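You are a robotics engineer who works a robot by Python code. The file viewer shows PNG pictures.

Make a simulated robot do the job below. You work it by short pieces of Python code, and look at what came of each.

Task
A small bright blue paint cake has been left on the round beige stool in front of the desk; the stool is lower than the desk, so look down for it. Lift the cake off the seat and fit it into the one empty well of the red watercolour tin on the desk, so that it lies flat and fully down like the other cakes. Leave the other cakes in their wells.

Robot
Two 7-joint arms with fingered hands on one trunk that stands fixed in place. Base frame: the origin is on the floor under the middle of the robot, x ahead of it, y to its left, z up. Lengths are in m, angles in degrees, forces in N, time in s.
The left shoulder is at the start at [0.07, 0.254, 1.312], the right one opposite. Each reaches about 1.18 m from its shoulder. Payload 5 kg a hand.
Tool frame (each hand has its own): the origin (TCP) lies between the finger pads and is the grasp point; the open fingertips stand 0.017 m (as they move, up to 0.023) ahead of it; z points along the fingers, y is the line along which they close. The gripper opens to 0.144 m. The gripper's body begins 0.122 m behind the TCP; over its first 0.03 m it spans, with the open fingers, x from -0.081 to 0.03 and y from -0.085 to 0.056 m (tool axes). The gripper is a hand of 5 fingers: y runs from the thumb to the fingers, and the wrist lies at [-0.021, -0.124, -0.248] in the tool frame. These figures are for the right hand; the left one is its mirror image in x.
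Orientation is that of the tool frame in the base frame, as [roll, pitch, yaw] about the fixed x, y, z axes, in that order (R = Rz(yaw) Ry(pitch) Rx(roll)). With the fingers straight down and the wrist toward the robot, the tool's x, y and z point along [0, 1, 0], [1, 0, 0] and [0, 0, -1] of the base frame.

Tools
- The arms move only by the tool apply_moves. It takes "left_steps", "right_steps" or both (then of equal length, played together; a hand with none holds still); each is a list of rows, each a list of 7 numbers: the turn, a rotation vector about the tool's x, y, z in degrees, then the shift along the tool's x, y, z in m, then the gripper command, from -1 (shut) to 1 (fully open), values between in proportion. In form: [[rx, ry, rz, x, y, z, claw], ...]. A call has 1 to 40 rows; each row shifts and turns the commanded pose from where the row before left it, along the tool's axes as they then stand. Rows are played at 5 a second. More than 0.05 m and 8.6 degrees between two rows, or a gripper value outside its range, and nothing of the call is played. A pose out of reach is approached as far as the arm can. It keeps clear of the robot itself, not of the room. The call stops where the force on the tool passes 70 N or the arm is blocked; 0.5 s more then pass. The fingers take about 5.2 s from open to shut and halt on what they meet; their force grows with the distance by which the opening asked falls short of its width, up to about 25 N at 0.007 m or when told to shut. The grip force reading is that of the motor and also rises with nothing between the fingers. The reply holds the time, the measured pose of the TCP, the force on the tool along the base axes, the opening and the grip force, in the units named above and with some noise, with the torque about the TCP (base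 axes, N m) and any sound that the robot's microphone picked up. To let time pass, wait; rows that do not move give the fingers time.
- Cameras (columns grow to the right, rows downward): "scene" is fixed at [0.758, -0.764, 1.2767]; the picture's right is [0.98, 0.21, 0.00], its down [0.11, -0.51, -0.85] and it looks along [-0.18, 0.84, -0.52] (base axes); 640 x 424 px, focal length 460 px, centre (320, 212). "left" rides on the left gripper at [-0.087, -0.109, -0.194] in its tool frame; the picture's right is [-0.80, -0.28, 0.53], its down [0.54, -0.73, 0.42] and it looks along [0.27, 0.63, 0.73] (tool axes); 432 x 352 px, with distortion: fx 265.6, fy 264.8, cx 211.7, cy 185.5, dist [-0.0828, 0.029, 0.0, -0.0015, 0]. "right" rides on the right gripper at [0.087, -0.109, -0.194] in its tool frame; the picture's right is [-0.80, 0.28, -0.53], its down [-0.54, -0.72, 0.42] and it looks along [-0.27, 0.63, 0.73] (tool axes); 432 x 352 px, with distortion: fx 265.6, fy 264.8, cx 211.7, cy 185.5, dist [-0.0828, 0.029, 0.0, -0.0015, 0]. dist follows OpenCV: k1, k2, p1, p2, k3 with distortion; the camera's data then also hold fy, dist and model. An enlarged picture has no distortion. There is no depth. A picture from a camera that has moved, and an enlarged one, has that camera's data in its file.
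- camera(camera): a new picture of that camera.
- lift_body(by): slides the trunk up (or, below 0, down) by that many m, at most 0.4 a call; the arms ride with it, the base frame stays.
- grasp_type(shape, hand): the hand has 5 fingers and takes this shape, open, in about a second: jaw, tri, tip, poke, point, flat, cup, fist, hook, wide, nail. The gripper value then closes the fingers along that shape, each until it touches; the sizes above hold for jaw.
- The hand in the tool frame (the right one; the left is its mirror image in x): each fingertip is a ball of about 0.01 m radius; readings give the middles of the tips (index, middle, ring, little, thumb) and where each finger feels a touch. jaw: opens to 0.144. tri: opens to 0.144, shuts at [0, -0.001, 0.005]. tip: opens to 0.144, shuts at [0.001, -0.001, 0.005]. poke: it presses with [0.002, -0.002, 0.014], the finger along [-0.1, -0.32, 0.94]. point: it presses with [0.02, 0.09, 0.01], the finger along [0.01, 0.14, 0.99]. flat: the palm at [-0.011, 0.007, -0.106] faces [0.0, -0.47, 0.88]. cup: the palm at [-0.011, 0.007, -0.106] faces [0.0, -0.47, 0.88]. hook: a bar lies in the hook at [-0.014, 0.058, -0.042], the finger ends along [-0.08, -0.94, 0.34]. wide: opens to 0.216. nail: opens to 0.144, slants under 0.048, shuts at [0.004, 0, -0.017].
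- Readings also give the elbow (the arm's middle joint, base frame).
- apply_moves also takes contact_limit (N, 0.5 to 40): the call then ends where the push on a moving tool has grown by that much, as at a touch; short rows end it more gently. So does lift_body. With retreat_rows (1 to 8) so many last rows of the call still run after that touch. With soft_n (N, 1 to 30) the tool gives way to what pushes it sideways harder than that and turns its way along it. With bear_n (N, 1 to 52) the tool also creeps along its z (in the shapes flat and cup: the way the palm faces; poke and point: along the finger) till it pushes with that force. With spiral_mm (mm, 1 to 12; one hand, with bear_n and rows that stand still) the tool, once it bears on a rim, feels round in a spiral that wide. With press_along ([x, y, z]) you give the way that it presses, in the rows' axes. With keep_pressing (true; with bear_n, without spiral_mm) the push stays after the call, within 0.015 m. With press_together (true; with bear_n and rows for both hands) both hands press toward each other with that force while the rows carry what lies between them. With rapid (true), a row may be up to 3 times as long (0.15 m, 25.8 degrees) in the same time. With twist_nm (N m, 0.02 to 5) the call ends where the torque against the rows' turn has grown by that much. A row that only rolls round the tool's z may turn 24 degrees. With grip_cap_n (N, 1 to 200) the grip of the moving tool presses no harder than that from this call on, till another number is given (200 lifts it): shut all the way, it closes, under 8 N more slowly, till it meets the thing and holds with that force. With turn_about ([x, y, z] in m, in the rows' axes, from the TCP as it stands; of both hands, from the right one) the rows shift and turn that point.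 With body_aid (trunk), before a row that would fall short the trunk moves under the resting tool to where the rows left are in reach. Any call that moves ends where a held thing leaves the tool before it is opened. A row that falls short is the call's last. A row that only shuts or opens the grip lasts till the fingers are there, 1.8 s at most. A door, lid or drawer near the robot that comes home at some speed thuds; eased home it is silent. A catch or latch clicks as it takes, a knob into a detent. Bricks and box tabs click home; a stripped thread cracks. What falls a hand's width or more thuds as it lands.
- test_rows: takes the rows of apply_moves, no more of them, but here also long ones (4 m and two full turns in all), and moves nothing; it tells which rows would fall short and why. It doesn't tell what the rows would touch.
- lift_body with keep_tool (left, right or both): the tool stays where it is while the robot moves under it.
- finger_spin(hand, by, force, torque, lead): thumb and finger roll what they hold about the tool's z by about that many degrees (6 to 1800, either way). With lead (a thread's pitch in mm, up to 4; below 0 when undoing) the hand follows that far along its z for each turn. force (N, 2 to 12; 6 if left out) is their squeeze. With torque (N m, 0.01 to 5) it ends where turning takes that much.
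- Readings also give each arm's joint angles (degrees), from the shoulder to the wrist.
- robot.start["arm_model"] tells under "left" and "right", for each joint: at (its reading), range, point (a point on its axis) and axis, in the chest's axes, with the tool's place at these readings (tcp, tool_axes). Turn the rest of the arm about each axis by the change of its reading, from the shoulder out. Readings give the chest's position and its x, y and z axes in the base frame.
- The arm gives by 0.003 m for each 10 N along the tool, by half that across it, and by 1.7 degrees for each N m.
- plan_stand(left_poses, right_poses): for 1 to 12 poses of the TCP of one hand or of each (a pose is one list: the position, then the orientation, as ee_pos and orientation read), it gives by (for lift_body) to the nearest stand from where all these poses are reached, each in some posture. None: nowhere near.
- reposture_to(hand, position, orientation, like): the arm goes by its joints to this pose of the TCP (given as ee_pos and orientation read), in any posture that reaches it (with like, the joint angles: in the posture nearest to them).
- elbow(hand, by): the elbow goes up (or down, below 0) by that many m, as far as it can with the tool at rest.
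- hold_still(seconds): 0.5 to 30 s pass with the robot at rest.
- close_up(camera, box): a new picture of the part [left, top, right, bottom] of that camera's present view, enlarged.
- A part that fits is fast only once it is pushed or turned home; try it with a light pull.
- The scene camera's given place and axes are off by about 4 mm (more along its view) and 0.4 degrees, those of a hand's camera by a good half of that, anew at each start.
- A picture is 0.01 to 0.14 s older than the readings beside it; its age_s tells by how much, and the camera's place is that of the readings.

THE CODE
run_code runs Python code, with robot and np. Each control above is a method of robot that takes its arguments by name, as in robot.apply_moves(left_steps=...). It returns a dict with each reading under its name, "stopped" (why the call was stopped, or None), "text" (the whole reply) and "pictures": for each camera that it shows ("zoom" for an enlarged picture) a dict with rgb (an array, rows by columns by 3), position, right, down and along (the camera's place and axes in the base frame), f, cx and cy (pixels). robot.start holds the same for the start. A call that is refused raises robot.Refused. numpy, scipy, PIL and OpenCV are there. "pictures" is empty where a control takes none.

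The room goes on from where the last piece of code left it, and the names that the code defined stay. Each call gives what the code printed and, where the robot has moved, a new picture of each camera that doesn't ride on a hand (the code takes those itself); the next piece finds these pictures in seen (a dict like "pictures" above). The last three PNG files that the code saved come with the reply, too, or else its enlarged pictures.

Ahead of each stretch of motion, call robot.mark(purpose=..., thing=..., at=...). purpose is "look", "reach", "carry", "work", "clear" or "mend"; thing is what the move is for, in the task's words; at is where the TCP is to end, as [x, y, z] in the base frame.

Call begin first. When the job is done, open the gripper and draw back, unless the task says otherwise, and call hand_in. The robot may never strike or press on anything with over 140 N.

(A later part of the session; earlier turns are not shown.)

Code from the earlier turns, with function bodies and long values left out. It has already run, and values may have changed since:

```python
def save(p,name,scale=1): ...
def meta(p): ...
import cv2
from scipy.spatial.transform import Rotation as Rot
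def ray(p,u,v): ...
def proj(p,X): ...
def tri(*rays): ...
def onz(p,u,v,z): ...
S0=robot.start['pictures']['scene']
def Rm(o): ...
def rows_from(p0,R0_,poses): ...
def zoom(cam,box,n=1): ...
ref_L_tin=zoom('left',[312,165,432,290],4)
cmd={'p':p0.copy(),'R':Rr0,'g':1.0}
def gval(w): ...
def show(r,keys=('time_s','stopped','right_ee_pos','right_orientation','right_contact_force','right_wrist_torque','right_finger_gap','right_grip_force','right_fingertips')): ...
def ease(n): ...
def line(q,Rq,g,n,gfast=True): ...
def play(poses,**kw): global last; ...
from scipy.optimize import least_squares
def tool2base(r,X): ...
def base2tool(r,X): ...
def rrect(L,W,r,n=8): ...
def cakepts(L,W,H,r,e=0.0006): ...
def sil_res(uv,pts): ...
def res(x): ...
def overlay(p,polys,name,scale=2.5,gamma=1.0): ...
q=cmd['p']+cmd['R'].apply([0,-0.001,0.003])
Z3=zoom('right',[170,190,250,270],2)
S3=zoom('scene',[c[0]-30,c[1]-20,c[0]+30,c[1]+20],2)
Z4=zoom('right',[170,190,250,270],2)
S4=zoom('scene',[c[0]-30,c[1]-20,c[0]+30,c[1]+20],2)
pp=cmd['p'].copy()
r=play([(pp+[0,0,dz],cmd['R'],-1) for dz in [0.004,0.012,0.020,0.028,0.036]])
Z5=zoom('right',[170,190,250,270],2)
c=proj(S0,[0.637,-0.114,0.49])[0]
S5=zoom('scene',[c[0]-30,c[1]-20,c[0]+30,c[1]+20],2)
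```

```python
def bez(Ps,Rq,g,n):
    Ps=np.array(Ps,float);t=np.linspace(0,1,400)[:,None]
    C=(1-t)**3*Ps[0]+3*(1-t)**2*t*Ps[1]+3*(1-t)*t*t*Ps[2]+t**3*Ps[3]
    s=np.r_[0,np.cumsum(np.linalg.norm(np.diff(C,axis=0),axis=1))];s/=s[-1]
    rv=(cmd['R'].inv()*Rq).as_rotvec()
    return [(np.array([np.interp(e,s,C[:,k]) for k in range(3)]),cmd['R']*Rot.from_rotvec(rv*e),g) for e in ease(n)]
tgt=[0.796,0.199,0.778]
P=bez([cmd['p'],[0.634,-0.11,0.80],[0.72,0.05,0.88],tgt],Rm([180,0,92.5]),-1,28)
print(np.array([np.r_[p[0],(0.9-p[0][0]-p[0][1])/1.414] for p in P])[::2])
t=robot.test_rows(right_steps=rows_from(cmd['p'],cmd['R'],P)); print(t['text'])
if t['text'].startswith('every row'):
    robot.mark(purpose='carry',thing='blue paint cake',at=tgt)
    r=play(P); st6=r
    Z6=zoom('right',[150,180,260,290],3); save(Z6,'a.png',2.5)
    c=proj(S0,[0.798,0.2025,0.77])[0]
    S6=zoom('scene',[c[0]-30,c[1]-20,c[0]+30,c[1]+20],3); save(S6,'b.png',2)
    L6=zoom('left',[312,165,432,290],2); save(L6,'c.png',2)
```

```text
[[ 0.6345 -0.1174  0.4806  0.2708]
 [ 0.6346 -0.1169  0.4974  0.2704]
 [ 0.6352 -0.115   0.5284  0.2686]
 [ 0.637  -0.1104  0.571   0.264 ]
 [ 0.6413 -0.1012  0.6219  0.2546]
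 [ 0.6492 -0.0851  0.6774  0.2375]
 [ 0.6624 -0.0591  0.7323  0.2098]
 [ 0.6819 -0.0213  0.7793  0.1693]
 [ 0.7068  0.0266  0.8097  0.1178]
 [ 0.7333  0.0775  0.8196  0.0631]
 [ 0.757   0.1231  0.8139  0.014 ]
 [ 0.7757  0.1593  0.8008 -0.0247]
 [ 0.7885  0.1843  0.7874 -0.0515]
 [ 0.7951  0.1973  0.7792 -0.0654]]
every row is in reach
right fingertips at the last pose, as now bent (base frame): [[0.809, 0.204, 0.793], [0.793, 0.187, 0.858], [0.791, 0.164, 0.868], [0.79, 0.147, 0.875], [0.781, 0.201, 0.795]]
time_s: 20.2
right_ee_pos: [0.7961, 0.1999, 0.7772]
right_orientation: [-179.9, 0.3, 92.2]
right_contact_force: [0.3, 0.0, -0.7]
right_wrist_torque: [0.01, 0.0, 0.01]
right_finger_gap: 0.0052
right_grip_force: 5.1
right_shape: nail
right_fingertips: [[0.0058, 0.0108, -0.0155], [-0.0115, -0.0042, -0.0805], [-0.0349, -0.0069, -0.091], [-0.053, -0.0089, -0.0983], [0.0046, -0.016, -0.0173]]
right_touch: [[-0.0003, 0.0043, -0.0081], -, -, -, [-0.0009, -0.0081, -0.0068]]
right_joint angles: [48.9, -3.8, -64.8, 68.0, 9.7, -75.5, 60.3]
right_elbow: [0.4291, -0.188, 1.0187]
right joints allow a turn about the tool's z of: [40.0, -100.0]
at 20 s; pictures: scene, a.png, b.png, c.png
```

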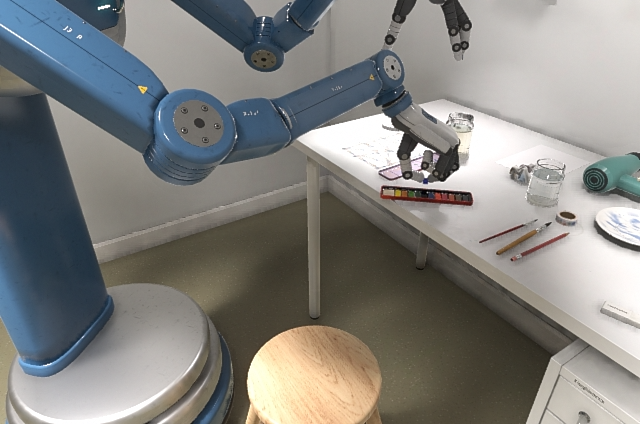

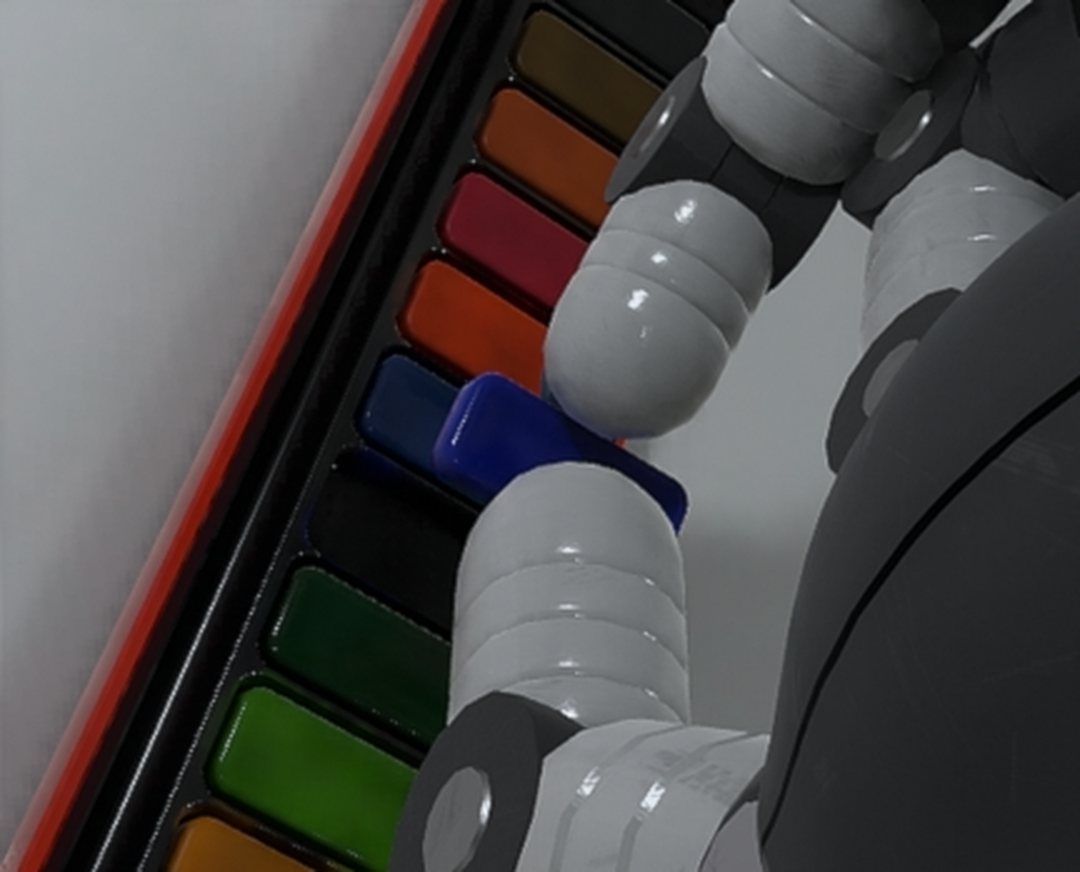

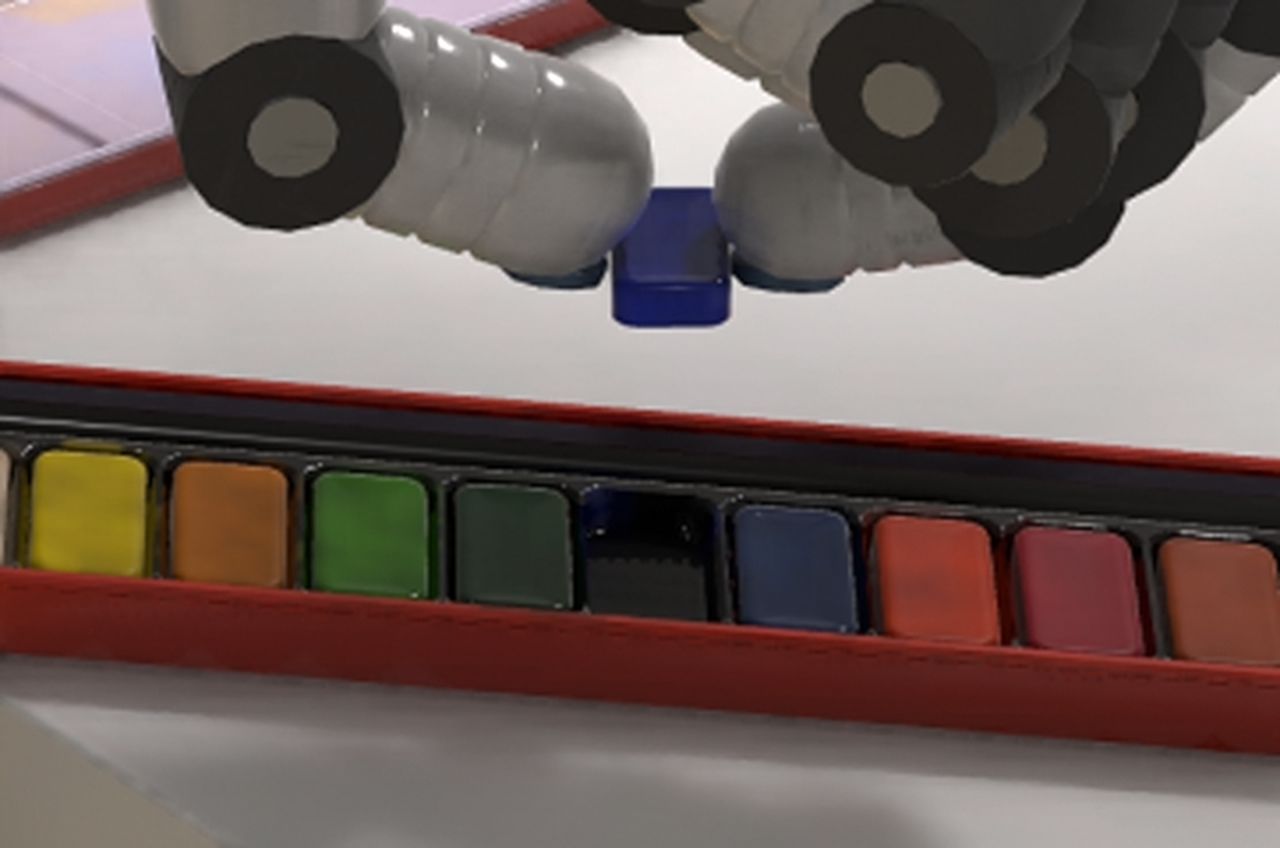

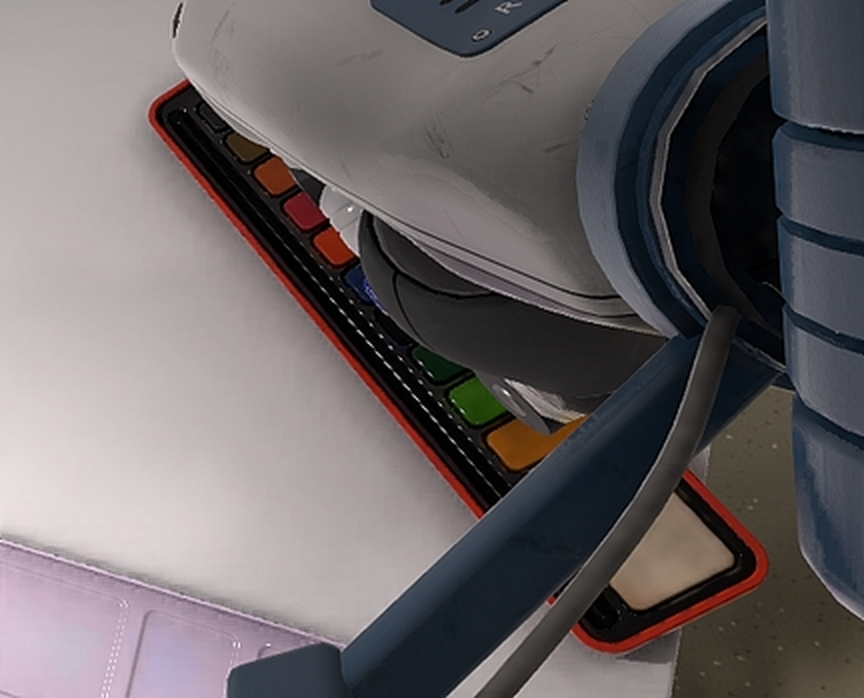

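```python
Z6c=zoom('right',[188,217,228,257],5); overlay(Z6c,[],'a.png',2.5,0.7)
c=proj(S0,[0.7985,0.2025,0.7665])[0]
S6c=zoom('scene',[c[0]-18,c[1]-13,c[0]+18,c[1]+11],6); overlay(S6c,[],'b.png',2,0.7)
Z6w=zoom('right',[140,150,250,330],5); overlay(Z6w,[],'c.png',3,0.7)
print(meta(Z6c),meta(S6c),meta(Z6w),meta(Z6))
```

```text
{'position': array([0.6855, 0.2823, 0.9716]), 'right': array([ 0.3174, -0.7816,  0.537 ]), 'down': array([-0.7032, -0.5739, -0.4197]), 'along': array([ 0.6362, -0.2443, -0.7318]), 'f': 2288.6, 'cx': 247.5, 'cy': -272.3, 'age_s': 0.033, 'rgb': (349, 432, 3)} {'position': array([ 0.758 , -0.764 ,  1.2767]), 'right': array([0.9781, 0.2079, 0.    ]), 'down': array([ 0.1081, -0.5084, -0.8543]), 'along': array([-0.1776,  0.8356, -0.5198]), 'f': 7356.3, 'cx': -1344.0, 'cy': 580.0, 'age_s': 0.078, 'rgb': (424, 640, 3)} {'position': array([0.6855, 0.2823, 0.9716]), 'right': array([ 0.3174, -0.7816,  0.537 ]), 'down': array([-0.7032, -0.5739, -0.4197]), 'along': array([ 0.6362, -0.2443, -0.7318]), 'f': 502.1, 'cx': 248.1, 'cy': 67.6, 'age_s': 0.033, 'rgb': (349, 432, 3)} {'position': array([0.6855, 0.2823, 0.9716]), 'right': array([ 0.3174, -0.7816,  0.537 ]), 'down': array([-0.7032, -0.5739, -0.4197]), 'along': array([ 0.6362, -0.2443, -0.7318]), 'f': 828.2, 'cx': 236.9, 'cy': 17.1, 'age_s': 0.033, 'rgb': (349, 432, 3)}
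at 20 s; pictures: a.png, b.png, c.png
```

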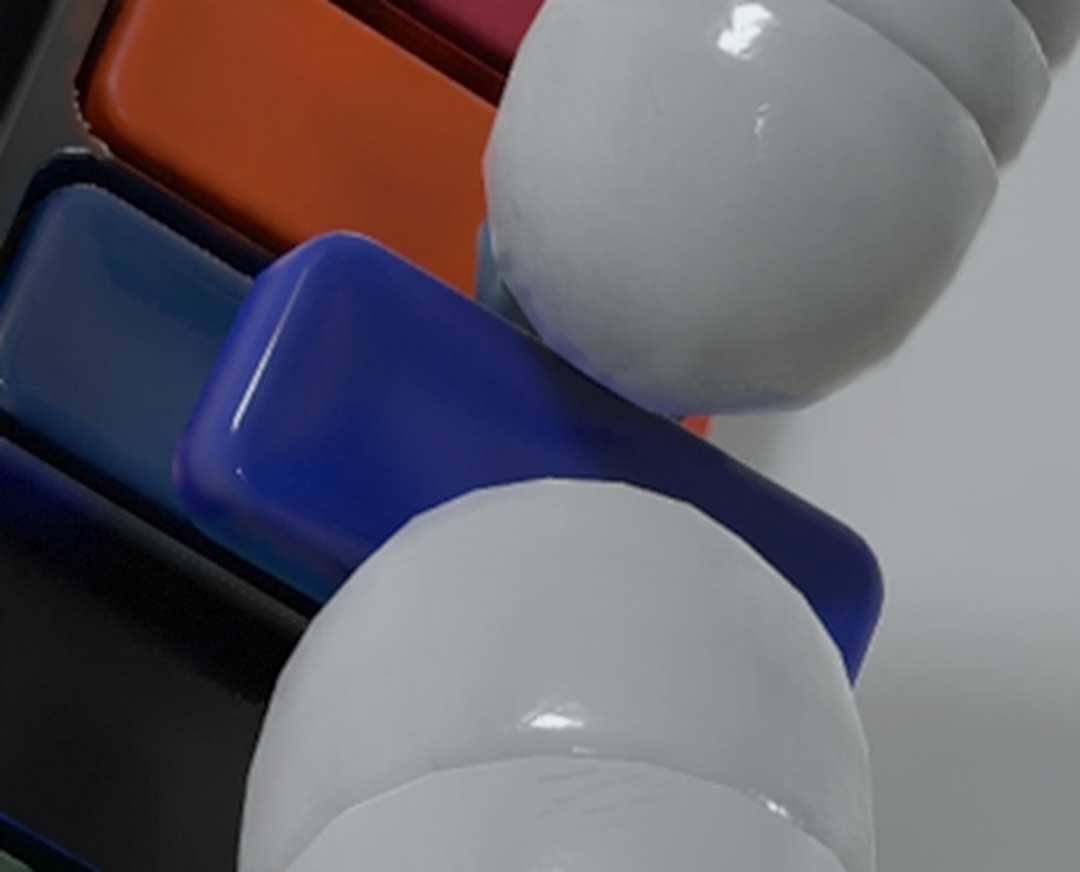

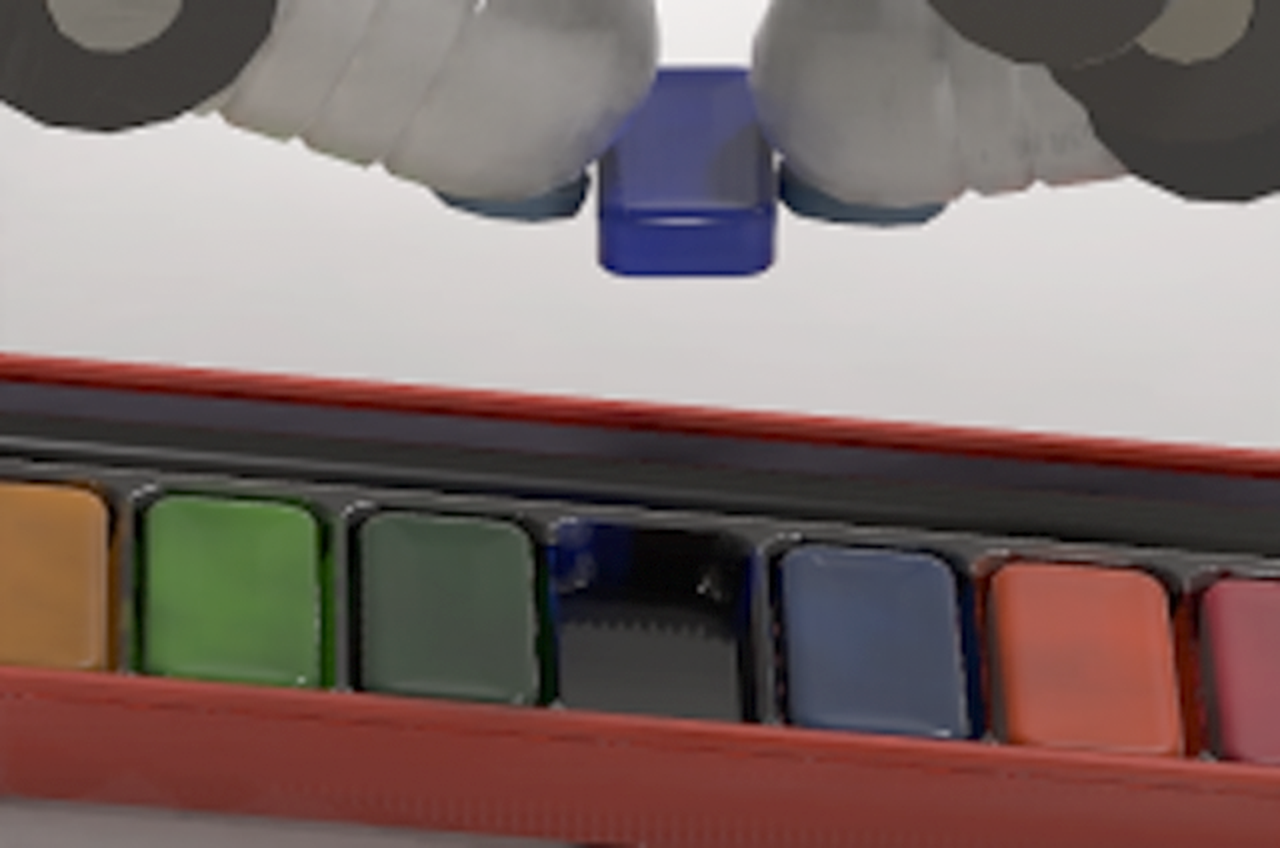

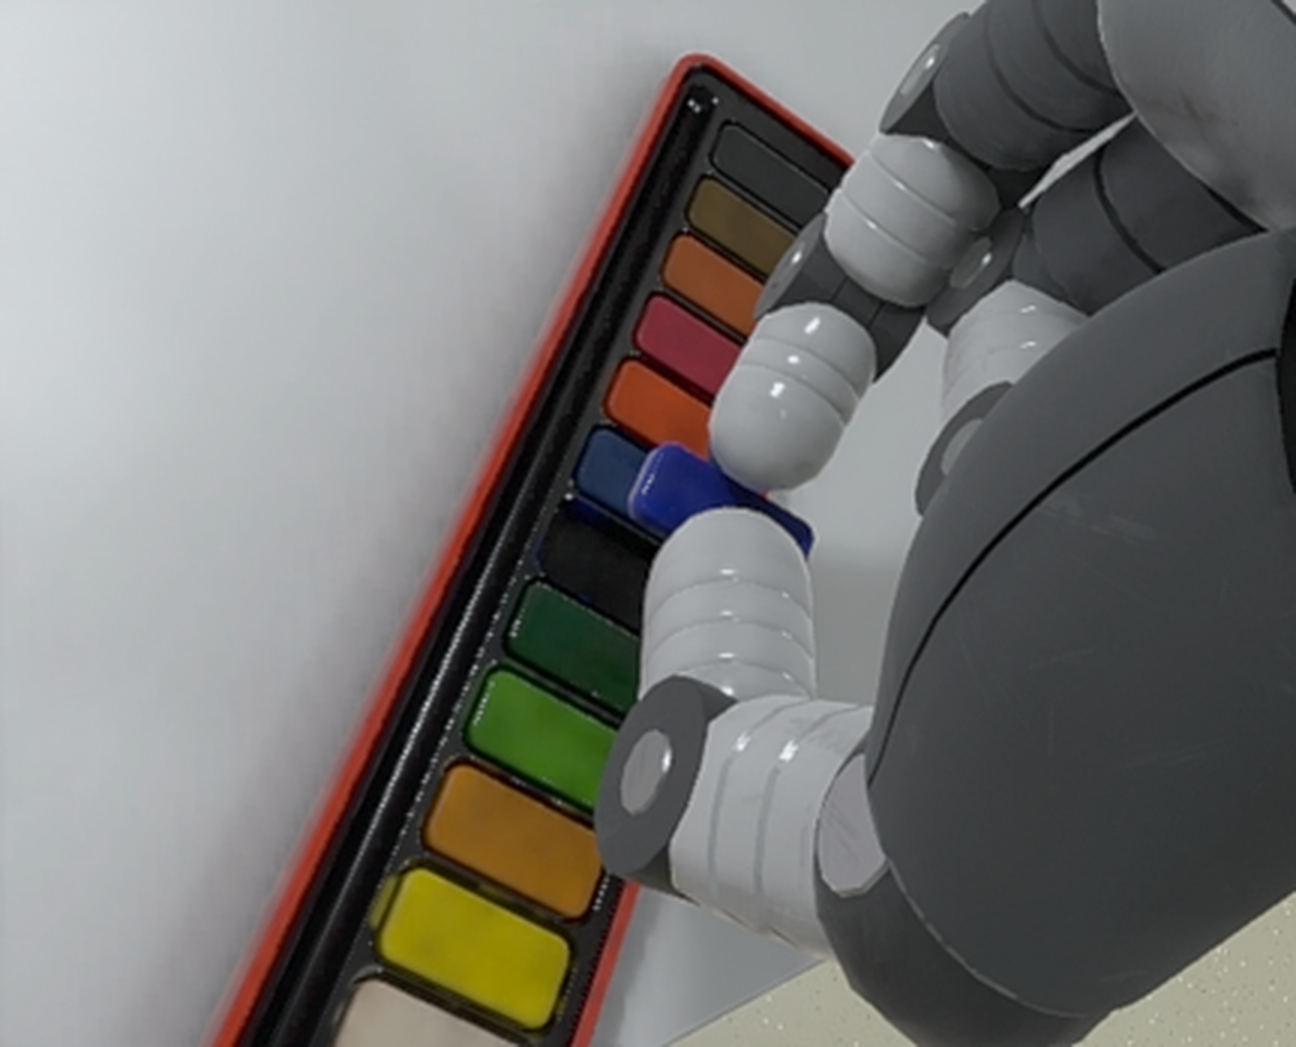

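```python
from scipy.ndimage import map_coordinates, gaussian_filter
def seg_contour(p,seed,up=4,thr=0.5):
    im=cv2.resize(np.asarray(p['rgb']).astype(np.float32),None,fx=up,fy=up,interpolation=cv2.INTER_CUBIC)
    u,v=int(seed[0]*up),int(seed[1]*up)
    col=im[v-6:v+7,u-6:u+7].reshape(-1,3).mean(0)
    ch=im-im.mean(2,keepdims=True);cc=col-col.mean()
    a=(ch@cc)/(cc@cc); cosang=(ch@cc)/(np.linalg.norm(ch,axis=2)*np.linalg.norm(cc)+1e-6)
    m=((a>thr)&(cosang>0.95)).astype(np.uint8)
    m=cv2.morphologyEx(m,cv2.MORPH_OPEN,cv2.getStructuringElement(cv2.MORPH_ELLIPSE,(15,15)))
    n,lab=cv2.connectedComponents(m); m=(lab==lab[v,u]).astype(np.uint8)
    cs,_=cv2.findContours(m,cv2.RETR_EXTERNAL,cv2.CHAIN_APPROX_NONE); C=max(cs,key=len)[:,0,:]
    C=(C+0.5)/up; return C[np.linspace(0,len(C)-1,60).astype(int)]
def not_near_grey(p,C,thr=95):
    im=np.asarray(p['rgb']).astype(float); m=((im.min(2)>thr)).astype(np.uint8); m=cv2.morphologyEx(m,cv2.MORPH_OPEN,np.ones((5,5))); m=cv2.dilate(m,np.ones((7,7)))
    return C[m[np.clip(C[:,1].astype(int),0,m.shape[0]-1),np.clip(C[:,0].astype(int),0,m.shape[1]-1)]==0]
seedR={-4:(470,945),-3:(510,840),-2:(535,735),-1:(565,640),2:(650,400),3:(680,340),4:(705,275),5:(730,220)}
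CR={k:not_near_grey(Z6w,seg_contour(Z6w,np.array(v)/3)) for k,v in seedR.items()}
seedS={-4:(88,510),-3:(230,522),-2:(370,535),-1:(512,545),1:(795,568),2:(935,578),3:(1078,590)}
CS={k:seg_contour(S6,np.array(v)/2,thr=0.6) for k,v in seedS.items()}
CS={k:C[C[:,1]<seedS[k][1]/2+20] for k,C in CS.items()}
seedL={-4:(588,477),-3:(546,431),-2:(506,387),-1:(469,345),1:(397,266),2:(365,231),3:(333,196),4:(301,162),5:(273,130)}
CL={k:seg_contour(ref_L_tin,np.array(v)/2) for k,v in seedL.items()}
def tin_cake(x,k,L,W,hv=0.0013):
    return Rot.from_euler('z',x[3],degrees=True).apply(cakepts(L,W,hv,0.0028)+[0,-k*x[4],-hv/2])+x[:3]
def fit_tin(p,CC,z,x0=None):
    def res(y):
        x=np.r_[y[0],y[1],z,y[2],y[3]]
        return np.concatenate([sil_res(proj(p,tin_cake(x,k,y[4],y[5])),C) for k,C in CC.items()]+[[(y[4]-0.0283)/0.001]])
    y0=np.r_[x0[0],x0[1],92.5,0.0152,0.0283,0.0124]
    for fs in [3,0.5]:
        s=least_squares(res,y0,x_scale=[.001,.001,1,.001,.001,.001],loss='cauchy',f_scale=fs); y0=s.x
    return s.x,np.median(abs(s.fun))
for z in [0.748,0.752,0.756]:
    print(z,'R',*fit_tin(Z6w,CR,z,onz(Z6w,470/3,945/3,z)+[0.061,0.0027,0]))
    print(z,'S',*fit_tin(S6,CS,z,onz(S6,653/2,560/2,z)))
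    print(z,'L',*fit_tin(ref_L_tin,CL,z,onz(ref_L_tin,433/2,305/2,z)))
```

```text
0.748 R [ 0.7975  0.2003 92.2829  0.0154  0.0282  0.0122] 0.1905606393174537
0.748 S [ 0.8025  0.2113 92.3021  0.0155  0.0283  0.012 ] 0.6070693298418632
0.748 L [ 0.7958  0.2021 92.6252  0.0152  0.0278  0.012 ] 0.15055194701920982
0.752 R [ 0.7955  0.2018 92.2816  0.0151  0.0277  0.012 ] 0.1898274211020805
0.752 S [ 0.8021  0.2038 92.3037  0.0154  0.0283  0.0119] 0.6083797145672634
0.752 L [ 0.7945  0.2027 92.625   0.0151  0.0276  0.0119] 0.14810000486207286
0.756 R [ 0.7935  0.2033 92.2821  0.0149  0.0272  0.0118] 0.19198041546722067
0.756 S [ 0.8018  0.1963 92.3045  0.0153  0.0283  0.0118] 0.6104328055905341
0.756 L [ 0.7933  0.2032 92.6247  0.0149  0.0274  0.0118] 0.15008855322849968
at 20 s; pictures: none, as the robot has not moved
```

```python
hR=np.array([(340,231),(365,237),(420,268),(470,297),(520,326),(720,449),(780,487),(840,524),(872,555),(884,595),(876,630),(856,675),(310,240),(280,258),(256,282),(225,345),(190,422),(174,470),(182,505),(205,535),(260,568),(312,599)])/2.5
hS=np.array([(665,67),(700,67),(740,68),(598,175),(598,215),(599,255),(606,269),(625,276),(685,276),(745,276),(765,270),(775,255),(776,220)])/2
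def held(x,L,W,H): return Rot.from_euler('xyz',x[3:6],degrees=True).apply(cakepts(L,W,H,0.0028))+x[:3]
def jres(y):
    t=y[:5];h=y[5:11];so=y[11:14];L,W,H=y[14:17];dl,dw,dls,dws=y[17:21]
    rob=lambda r,s: np.sign(r)*np.sqrt(np.log1p((r/s)**2))
    a=np.concatenate([rob(sil_res(proj(Z6w,tin_cake(t,k,L+dl,W+dw)),C),0.4) for k,C in CR.items()])*0.5
    b=np.concatenate([rob(sil_res(proj(S6,tin_cake(t,k,L+dls,W+dws)+so),C),1.0) for k,C in CS.items()])*0.5
    P=held(h,L,W,H)
    return np.r_[a,b,sil_res(proj(Z6c,P),hR)/0.8,sil_res(proj(S6c,P+so),hS)/0.7,(so-[0.004,0.003,0.002])/0.004,(L-0.0283)/0.0002,(W-0.0124)/0.0002,(H-0.005)/0.0004,(dl+0.0002)/0.0002,(dw+0.0002)/0.0002,(dls+0.0006)/0.0004,(dws+0.0003)/0.0003]
y0=np.r_[0.7975,0.2003,0.748,92.3,0.0154, 0.795,0.203,0.785,0,0,92, 0.0046,0.003,0.004, 0.0283,0.0124,0.005,-0.0002,-0.0002,-0.0005,-0.0003]
xs=np.r_[[.001]*3,1,.0001,[.001]*3,1,1,1,[.001]*10]
s=least_squares(jres,y0,x_scale=xs);y6=s.x
sd=np.sqrt(np.diag(np.linalg.inv(s.jac.T@s.jac)))
print('tin',y6[:5],sd[:5]);print('held',y6[5:11],sd[5:11]);print(y6[11:]);print(s.fun[-46:-10].round(1))
print('held in tool',base2tool(st6,y6[5:8]))
P=held(y6[5:11],*y6[14:17])
overlay(Z6c,[(P,(255,255,0),True)]+[(tin_cake(y6[:5],k,*y6[14:16]),(0,255,255),True) for k in range(-1,4)],'a.png',2.5,0.7)
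overlay(S6c,[(P+y6[11:14],(255,255,0),True)]+[(tin_cake(y6[:5],k,*y6[14:16])+y6[11:14],(0,255,255),True) for k in range(-3,4)],'b.png',2,0.7)
Z6e=zoom('right',[165,222,210,272],5)
overlay(Z6e,[(tin_cake(y6[:5],k,*y6[14:16]),(0,255,255),True) for k in range(-2,3)],'c.png',2.5,0.55)
```

```text
tin [ 0.7976  0.2002  0.7477 92.3038  0.0154] [0.0004 0.0003 0.0008 0.0587 0.0001]
held [ 0.795   0.2019  0.7836 -5.9058  4.8912 90.3064] [0.0004 0.0003 0.0007 0.6895 0.3191 0.2866]
[ 0.0047  0.0036  0.0045  0.0283  0.0124  0.0052 -0.0001 -0.0002 -0.0008
 -0.0005]
[ 1.5  0.7  0.   0.2  0.7  1.2  0.1 -0.7 -1.1 -1.   0.4  0.8 -0.5  0.5
  1.2 -0.4 -0.4 -0.9 -0.3 -0.2  1.1  1.   1.2  0.2  0.1 -0.5 -0.3 -0.7
 -1.8 -0.8  0.3 -0.2  0.2 -0.5 -0.6 -0.3]
held in tool [ 0.0021 -0.0011 -0.0065]
at 20 s; pictures: a.png, b.png, c.png
```

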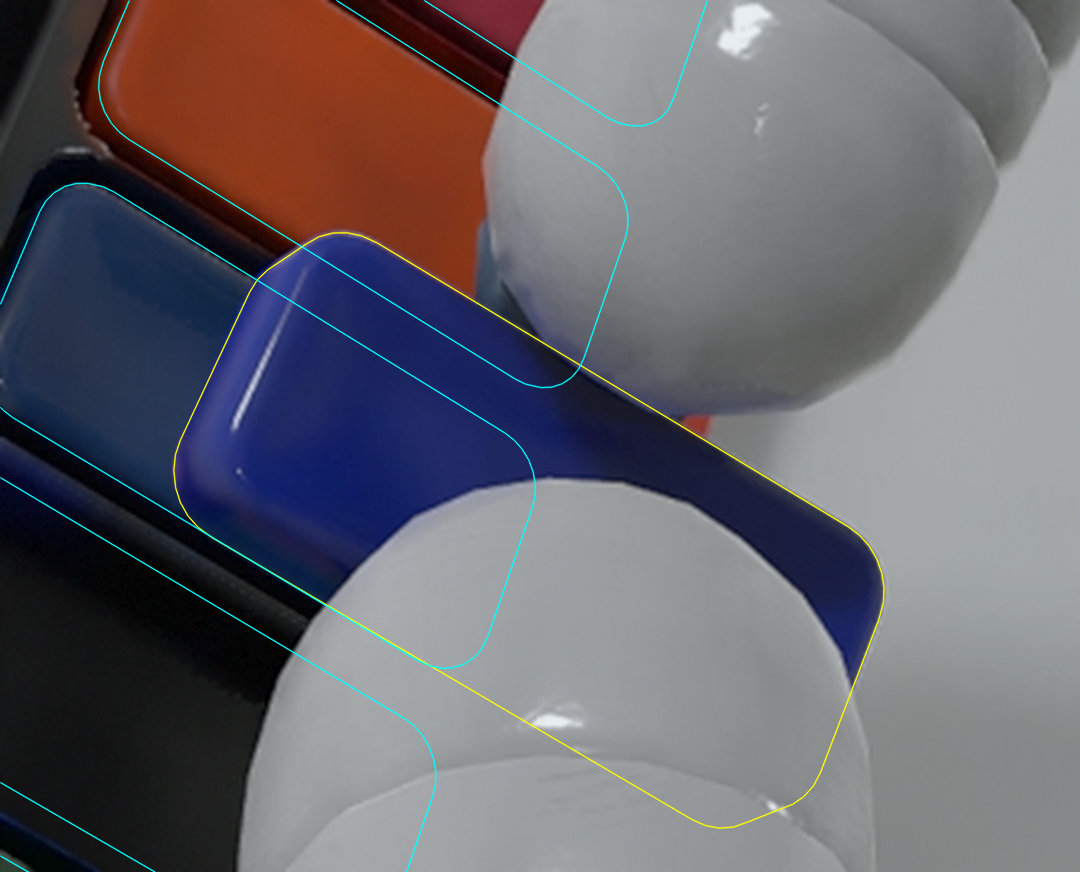

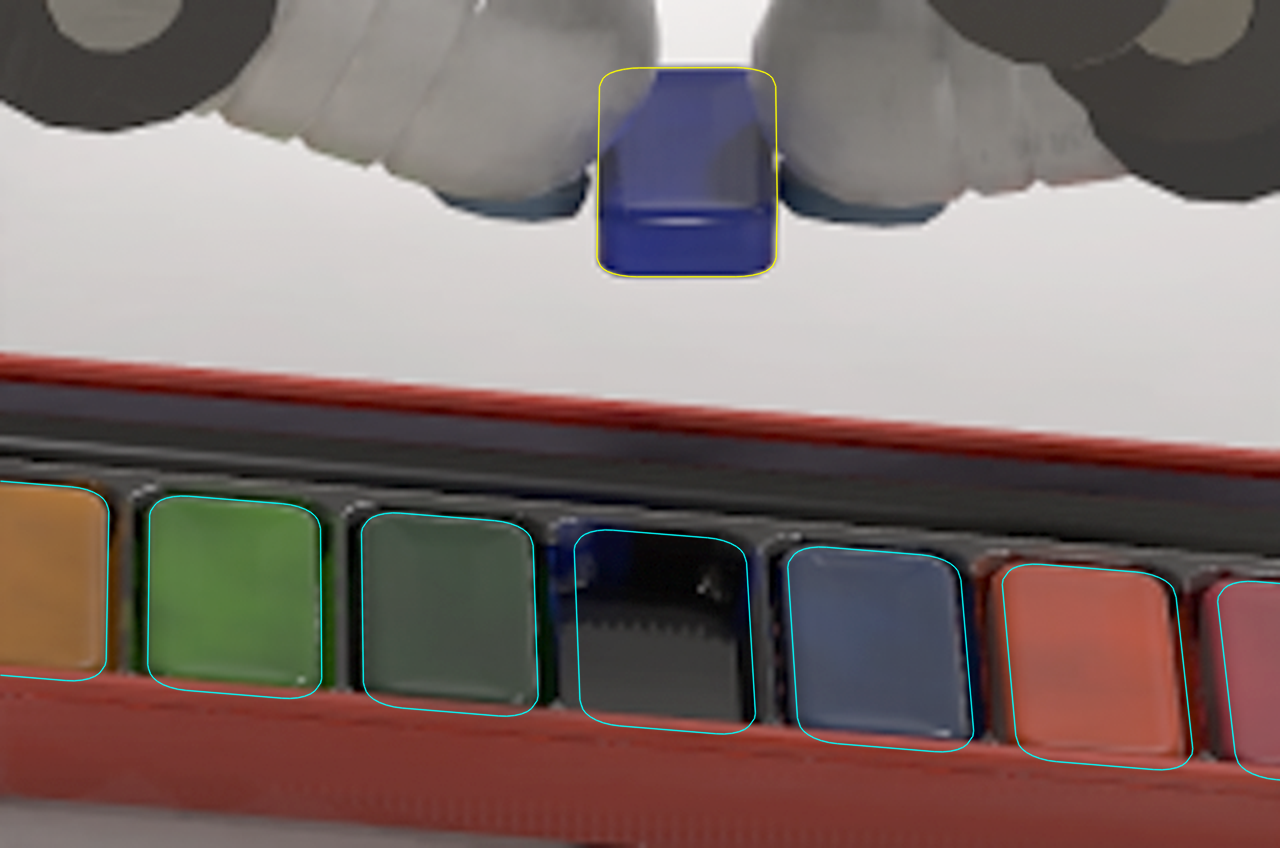

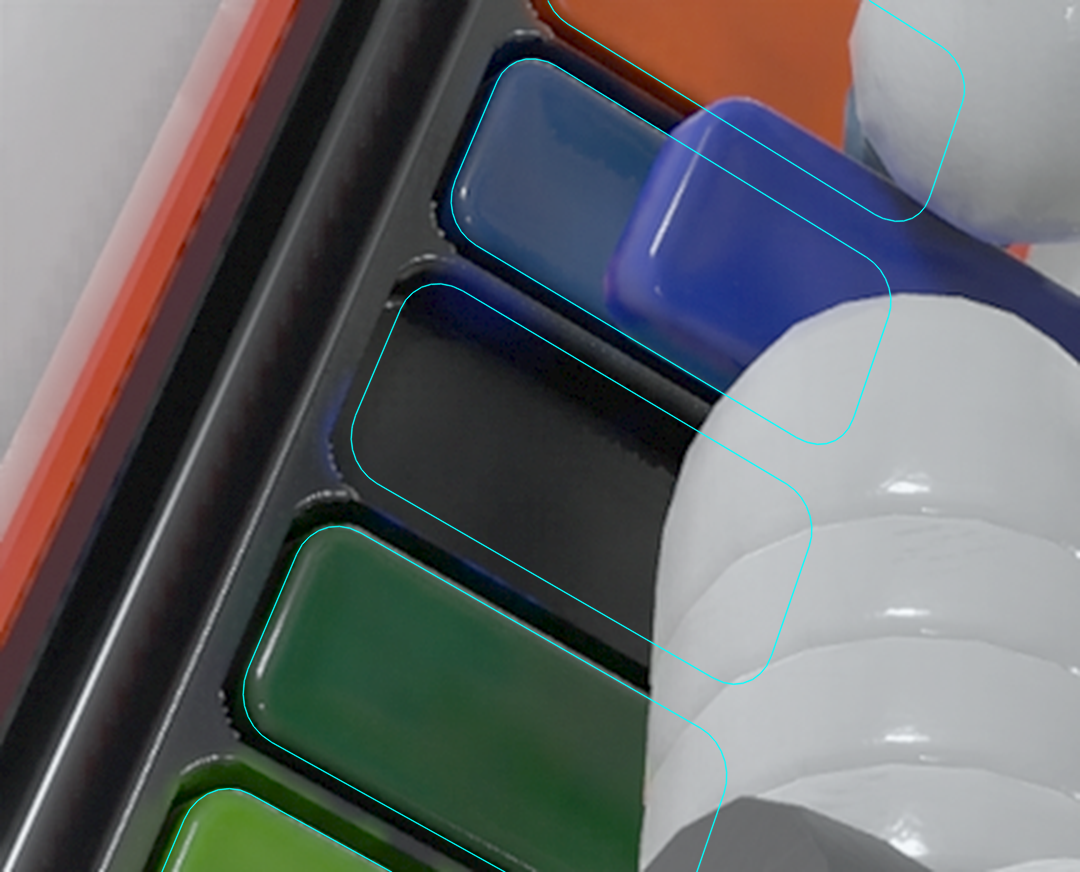

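```python
Rh=Rot.from_euler('xyz',[-5.2,4.9,90.4],degrees=True)
Rc=Rot.from_euler('z',92.3,degrees=True)*Rh.inv()
pm=np.array(st6['right_ee_pos']); ch=y6[5:8]
cgoal=np.array([0.7972,0.2003,0.7548])
pnew=cgoal-Rc.apply(ch-pm)
q=cmd['p']+(pnew-pm); Rq=Rc*cmd['R']; print(q,Rq.as_euler('xyz',degrees=True))
P=line(q,Rq,-1,9)
t=robot.test_rows(right_steps=rows_from(cmd['p'],cmd['R'],P)); print(t['text'])
robot.mark(purpose='carry',thing='blue paint cake',at=[float(v) for v in q])
r=play(P); st7=r
Z7c=zoom('right',[188,217,228,257],5); overlay(Z7c,[],'a.png',2.5,0.7)
S7c=zoom('scene',[c[0]-18,c[1]-13,c[0]+18,c[1]+11],6); overlay(S7c,[],'b.png',2,0.7)
Z7w=zoom('right',[150,140,270,330],5); overlay(Z7w,[],'c.png',3,0.7)
```

```text
[0.7977 0.1979 0.7489] [-174.9631   -5.0675   93.9543]
every row is in reach
right fingertips at the last pose, as now bent (base frame): [[0.81, 0.202, 0.763], [0.803, 0.179, 0.827], [0.802, 0.155, 0.835], [0.802, 0.138, 0.841], [0.783, 0.199, 0.766]]
time_s: 22.4
right_ee_pos: [0.7993, 0.2007, 0.7468]
right_orientation: [-175.0, -5.0, 93.9]
right_contact_force: [0.3, 0.3, 0.2]
right_wrist_torque: [-0.02, 0.01, -0.02]
right_finger_gap: 0.0046
right_grip_force: 4.8
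right_shape: nail
right_fingertips: [[0.0053, 0.0122, -0.0167], [-0.0115, -0.0042, -0.0805], [-0.0349, -0.0069, -0.091], [-0.053, -0.0089, -0.0983], [0.0046, -0.016, -0.0173]]
right_touch: [[-0.0008, 0.0042, -0.0068], -, -, -, [-0.0006, -0.0079, -0.0058]]
right_joint angles: [54.1, -0.8, -73.1, 63.9, 24.7, -66.9, 63.5]
right_elbow: [0.4557, -0.2131, 1.0449]
right joints allow a turn about the tool's z of: [50.0, -90.0]
at 22 s; pictures: scene, a.png, b.png, c.png
```

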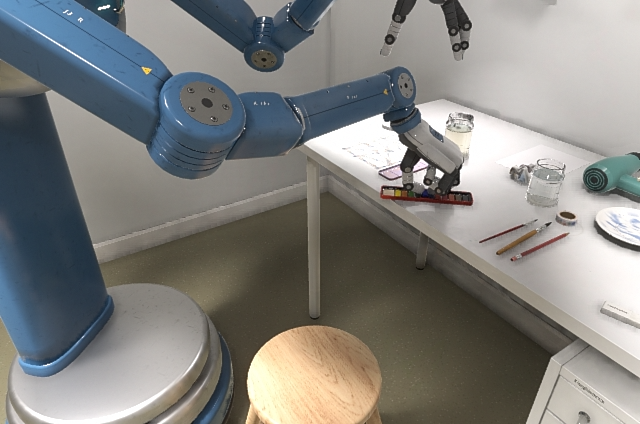

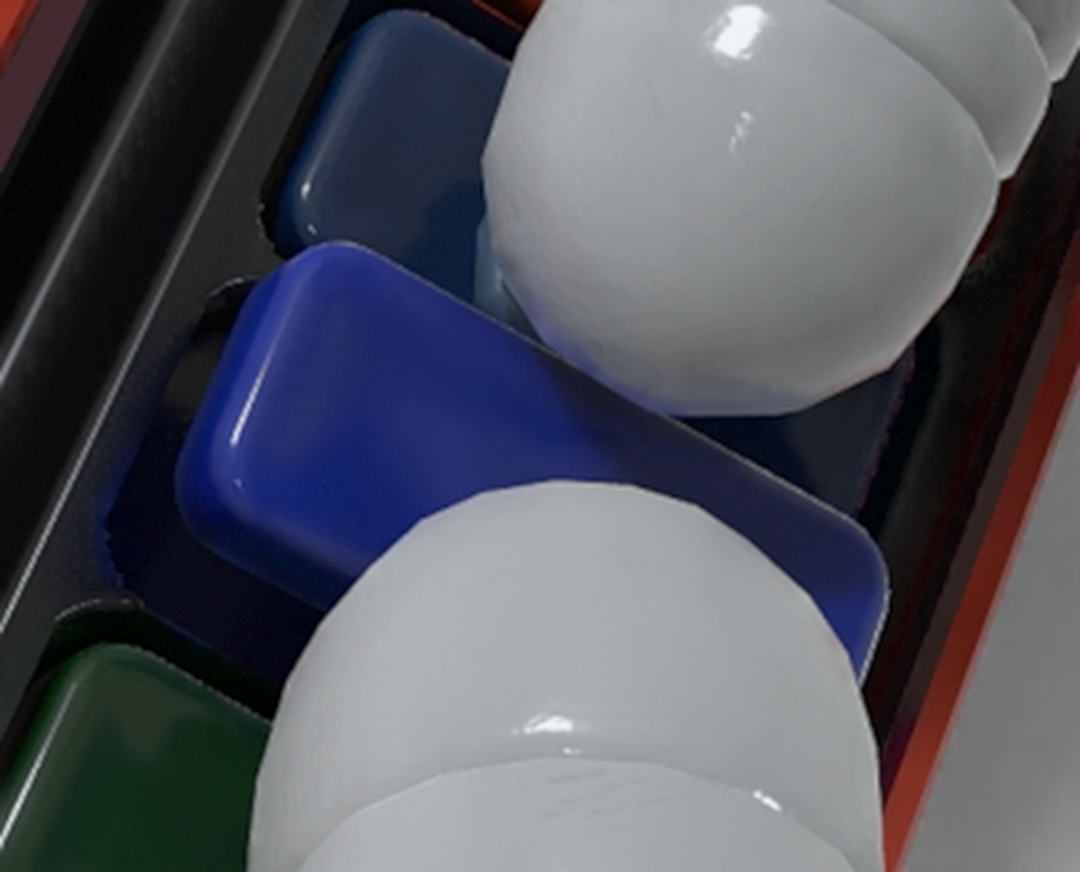

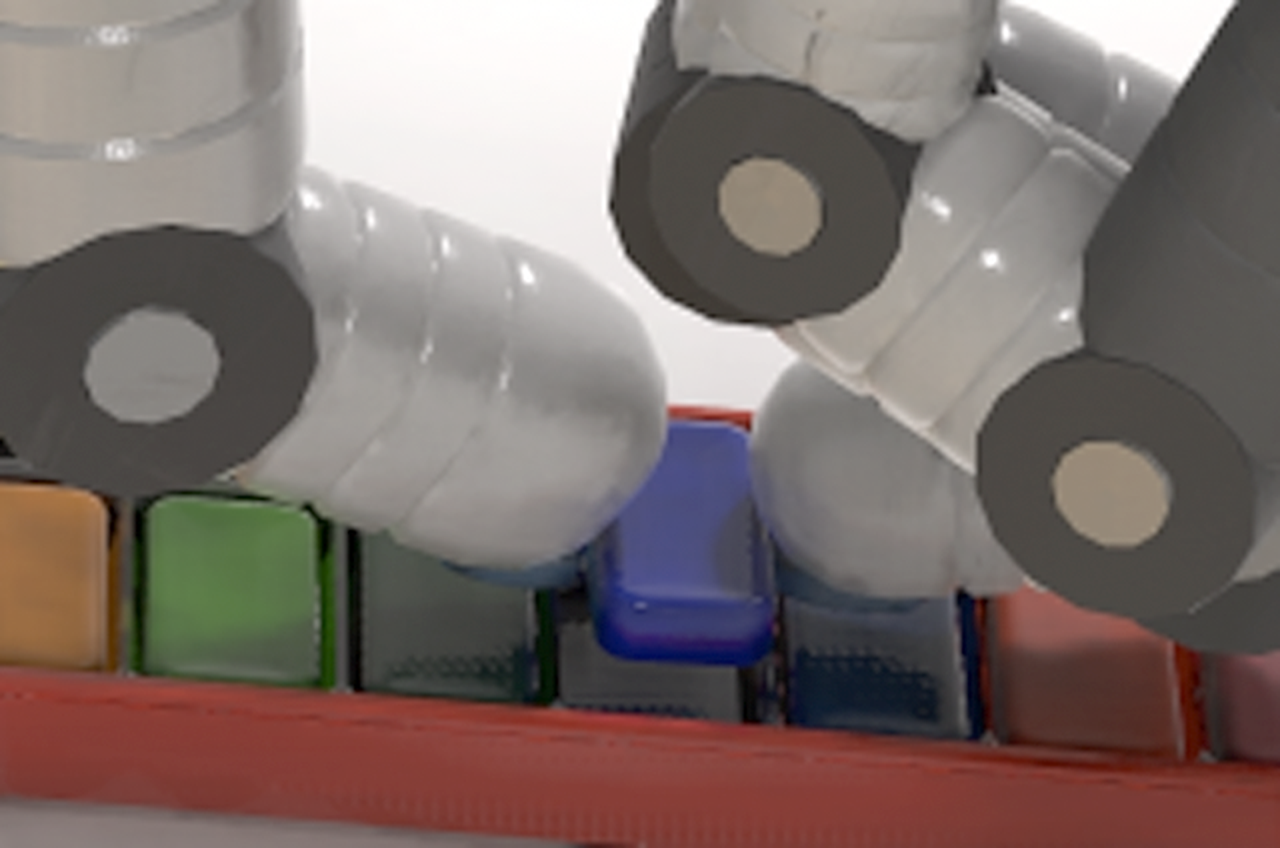

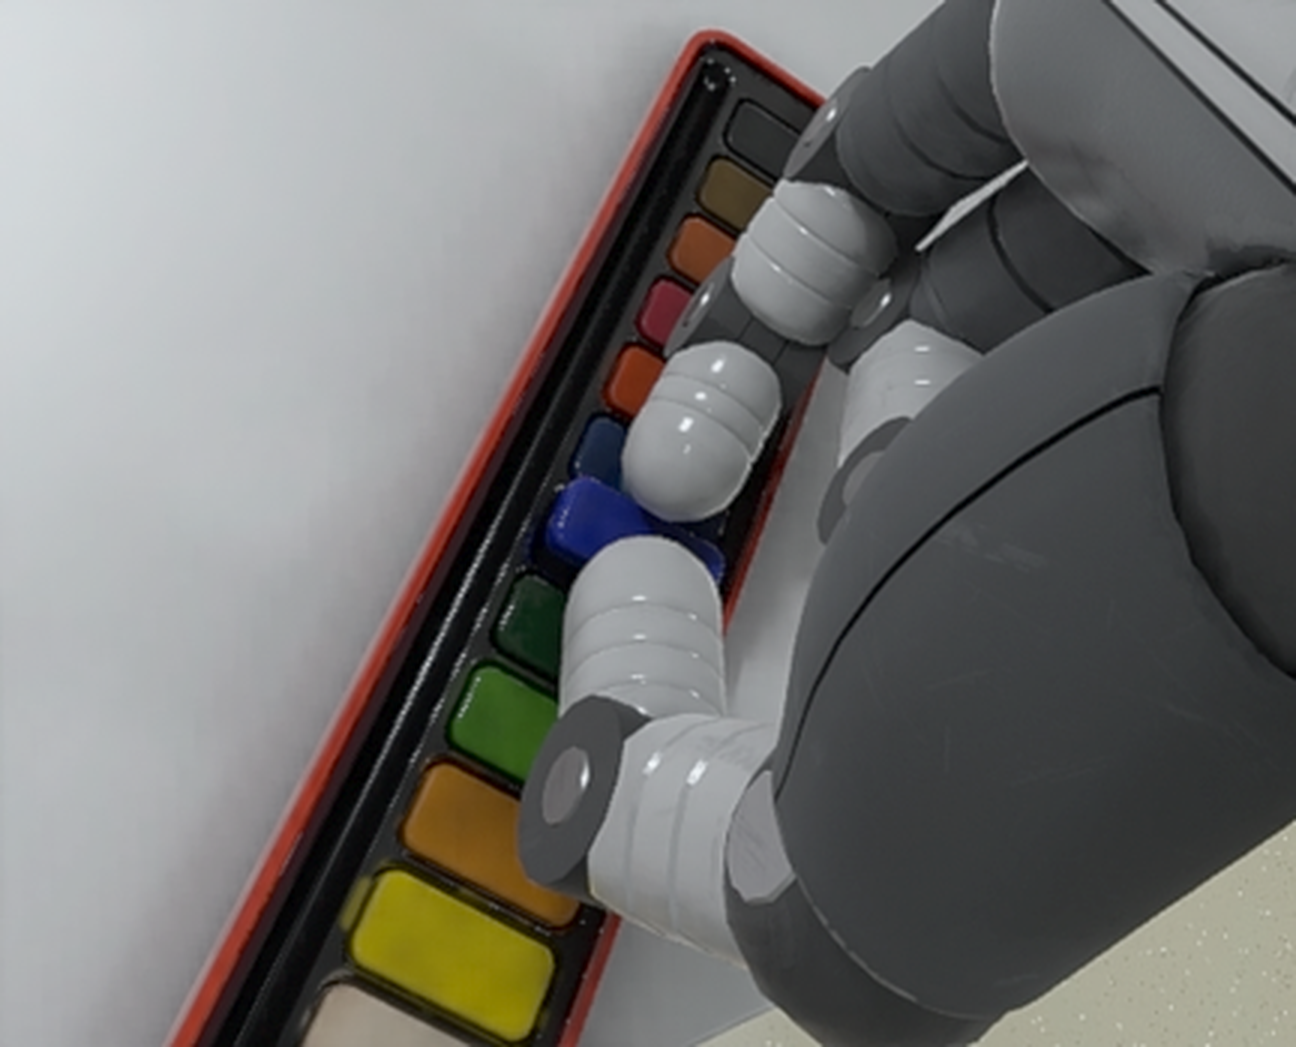

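```python
hR7=np.array([(340,240),(365,246),(420,277),(470,305),(520,333),(720,444),(780,477),(840,512),(875,545),(889,590),(882,630),(864,675),(310,248),(280,266),(254,290),(222,355),(190,432),(176,480),(184,515),(208,544),(262,577),(312,605)])/2.5
hS7=np.array([(675,421),(700,422),(730,424),(746,431),(595,590),(595,615),(597,640),(606,654),(625,661),(685,665),(740,666),(762,660),(773,645),(774,610)])/2
seedR7={-4:(450,955),-3:(470,830),-2:(495,715),-1:(530,620),2:(630,375),3:(660,310),4:(700,245),5:(730,190)}
CR7={k:not_near_grey(Z7w,seg_contour(Z7w,np.array(v)/3)) for k,v in seedR7.items()}
nb7={1:np.array([(400,10),(440,22),(490,52),(360,28),(322,100),(283,190),(278,220),(905,365),(885,440),(862,500)])/2.5,-1:np.array([(110,643),(150,654),(200,681),(260,714),(70,660),(30,730),(5,785)])/2.5}
def jres7(y):
    r0=jres(y[:21]); t=y[:5];so=y[11:14];L,W,H=y[14:17];dl,dw=y[17:19];h=y[21:27];ro=y[27:30]
    rob=lambda r,s: np.sign(r)*np.sqrt(np.log1p((r/s)**2))
    a=np.concatenate([rob(sil_res(proj(Z7w,tin_cake(t,k,L+dl,W+dw)+ro),C),0.4) for k,C in CR7.items()])*0.4
    b=np.concatenate([sil_res(proj(Z7c,tin_cake(t,k,L,W)+ro),C)/2 for k,C in nb7.items()])
    P=held(h,L,W,H)
    return np.r_[r0,a,b,sil_res(proj(Z7c,P+ro),hR7)/0.8,sil_res(proj(S7c,P+so),hS7)/0.7,ro/0.001]
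s=least_squares(jres7,np.r_[y6,0.7985,0.201,0.753,0,0,92.3,0,0,0],x_scale=np.r_[xs,[.001]*3,1,1,1,[.001]*3]);y7=s.x
print('tin',y7[:5]);print('held',y7[21:27]);print(y7[11:21],y7[27:]);print(s.fun[-56:].round(1))
print('rel',Rot.from_euler('z',-2.3,degrees=True).apply(y7[21:24]-y7[:3]))
P=held(y7[21:27],*y7[14:17])
def well(t,k,L,W,dz=0): 
    q=rrect(L,W,0.0034); return Rot.from_euler('z',t[3],degrees=True).apply(np.c_[q,np.full(len(q),dz)]+[0,-k*t[4],0])+t[:3]
overlay(Z7c,[(P+y7[27:30],(255,255,0),True)]+[(well(y7[:5],k,0.030,0.0141)+y7[27:30],(0,255,255),False) for k in range(-1,2)],'a.png',2.5,0.55)
overlay(S7c,[(P+y7[11:14],(255,255,0),True)]+[(well(y7[:5],k,0.030,0.0141)+y7[11:14],(0,255,255),False) for k in range(-3,4)],'b.png',2,0.7)
overlay(S6c,[(well(y7[:5],k,0.030,0.0141)+y7[11:14],(0,255,255),False) for k in range(-3,4)],'c.png',2,0.7)
```

```text
tin [ 0.7974  0.2003  0.7481 92.2536  0.0154]
held [ 0.7978  0.2009  0.7546 -2.5744 -0.0068 93.7337]
[ 0.0049  0.0032  0.0043  0.0283  0.0124  0.0052 -0.0002 -0.0002 -0.0009
 -0.0005] [-0.0012 -0.0007  0.0002]
[-1.2 -1.1 -1.  -0.4  0.2  0.5  2.  -0.7  0.8  0.8  0.3  0.5  0.8  1.1
 -0.   0.1  0.   0.4 -0.  -0.4 -0.3 -0.1  0.9  1.3  0.9 -1.  -0.5  1.1
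  0.3  0.5  0.8 -0.1  0.7 -0.3 -0.6 -0.7 -0.3  0.7  0.9  0.6  0.4  0.1
 -1.4 -1.5  0.2  0.6  0.5 -0.   0.6  0.3 -0.4 -0.2 -1.7 -1.2 -0.7  0.2]
rel [0.0004 0.0005 0.0065]
at 22 s; pictures: a.png, b.png, c.png
```

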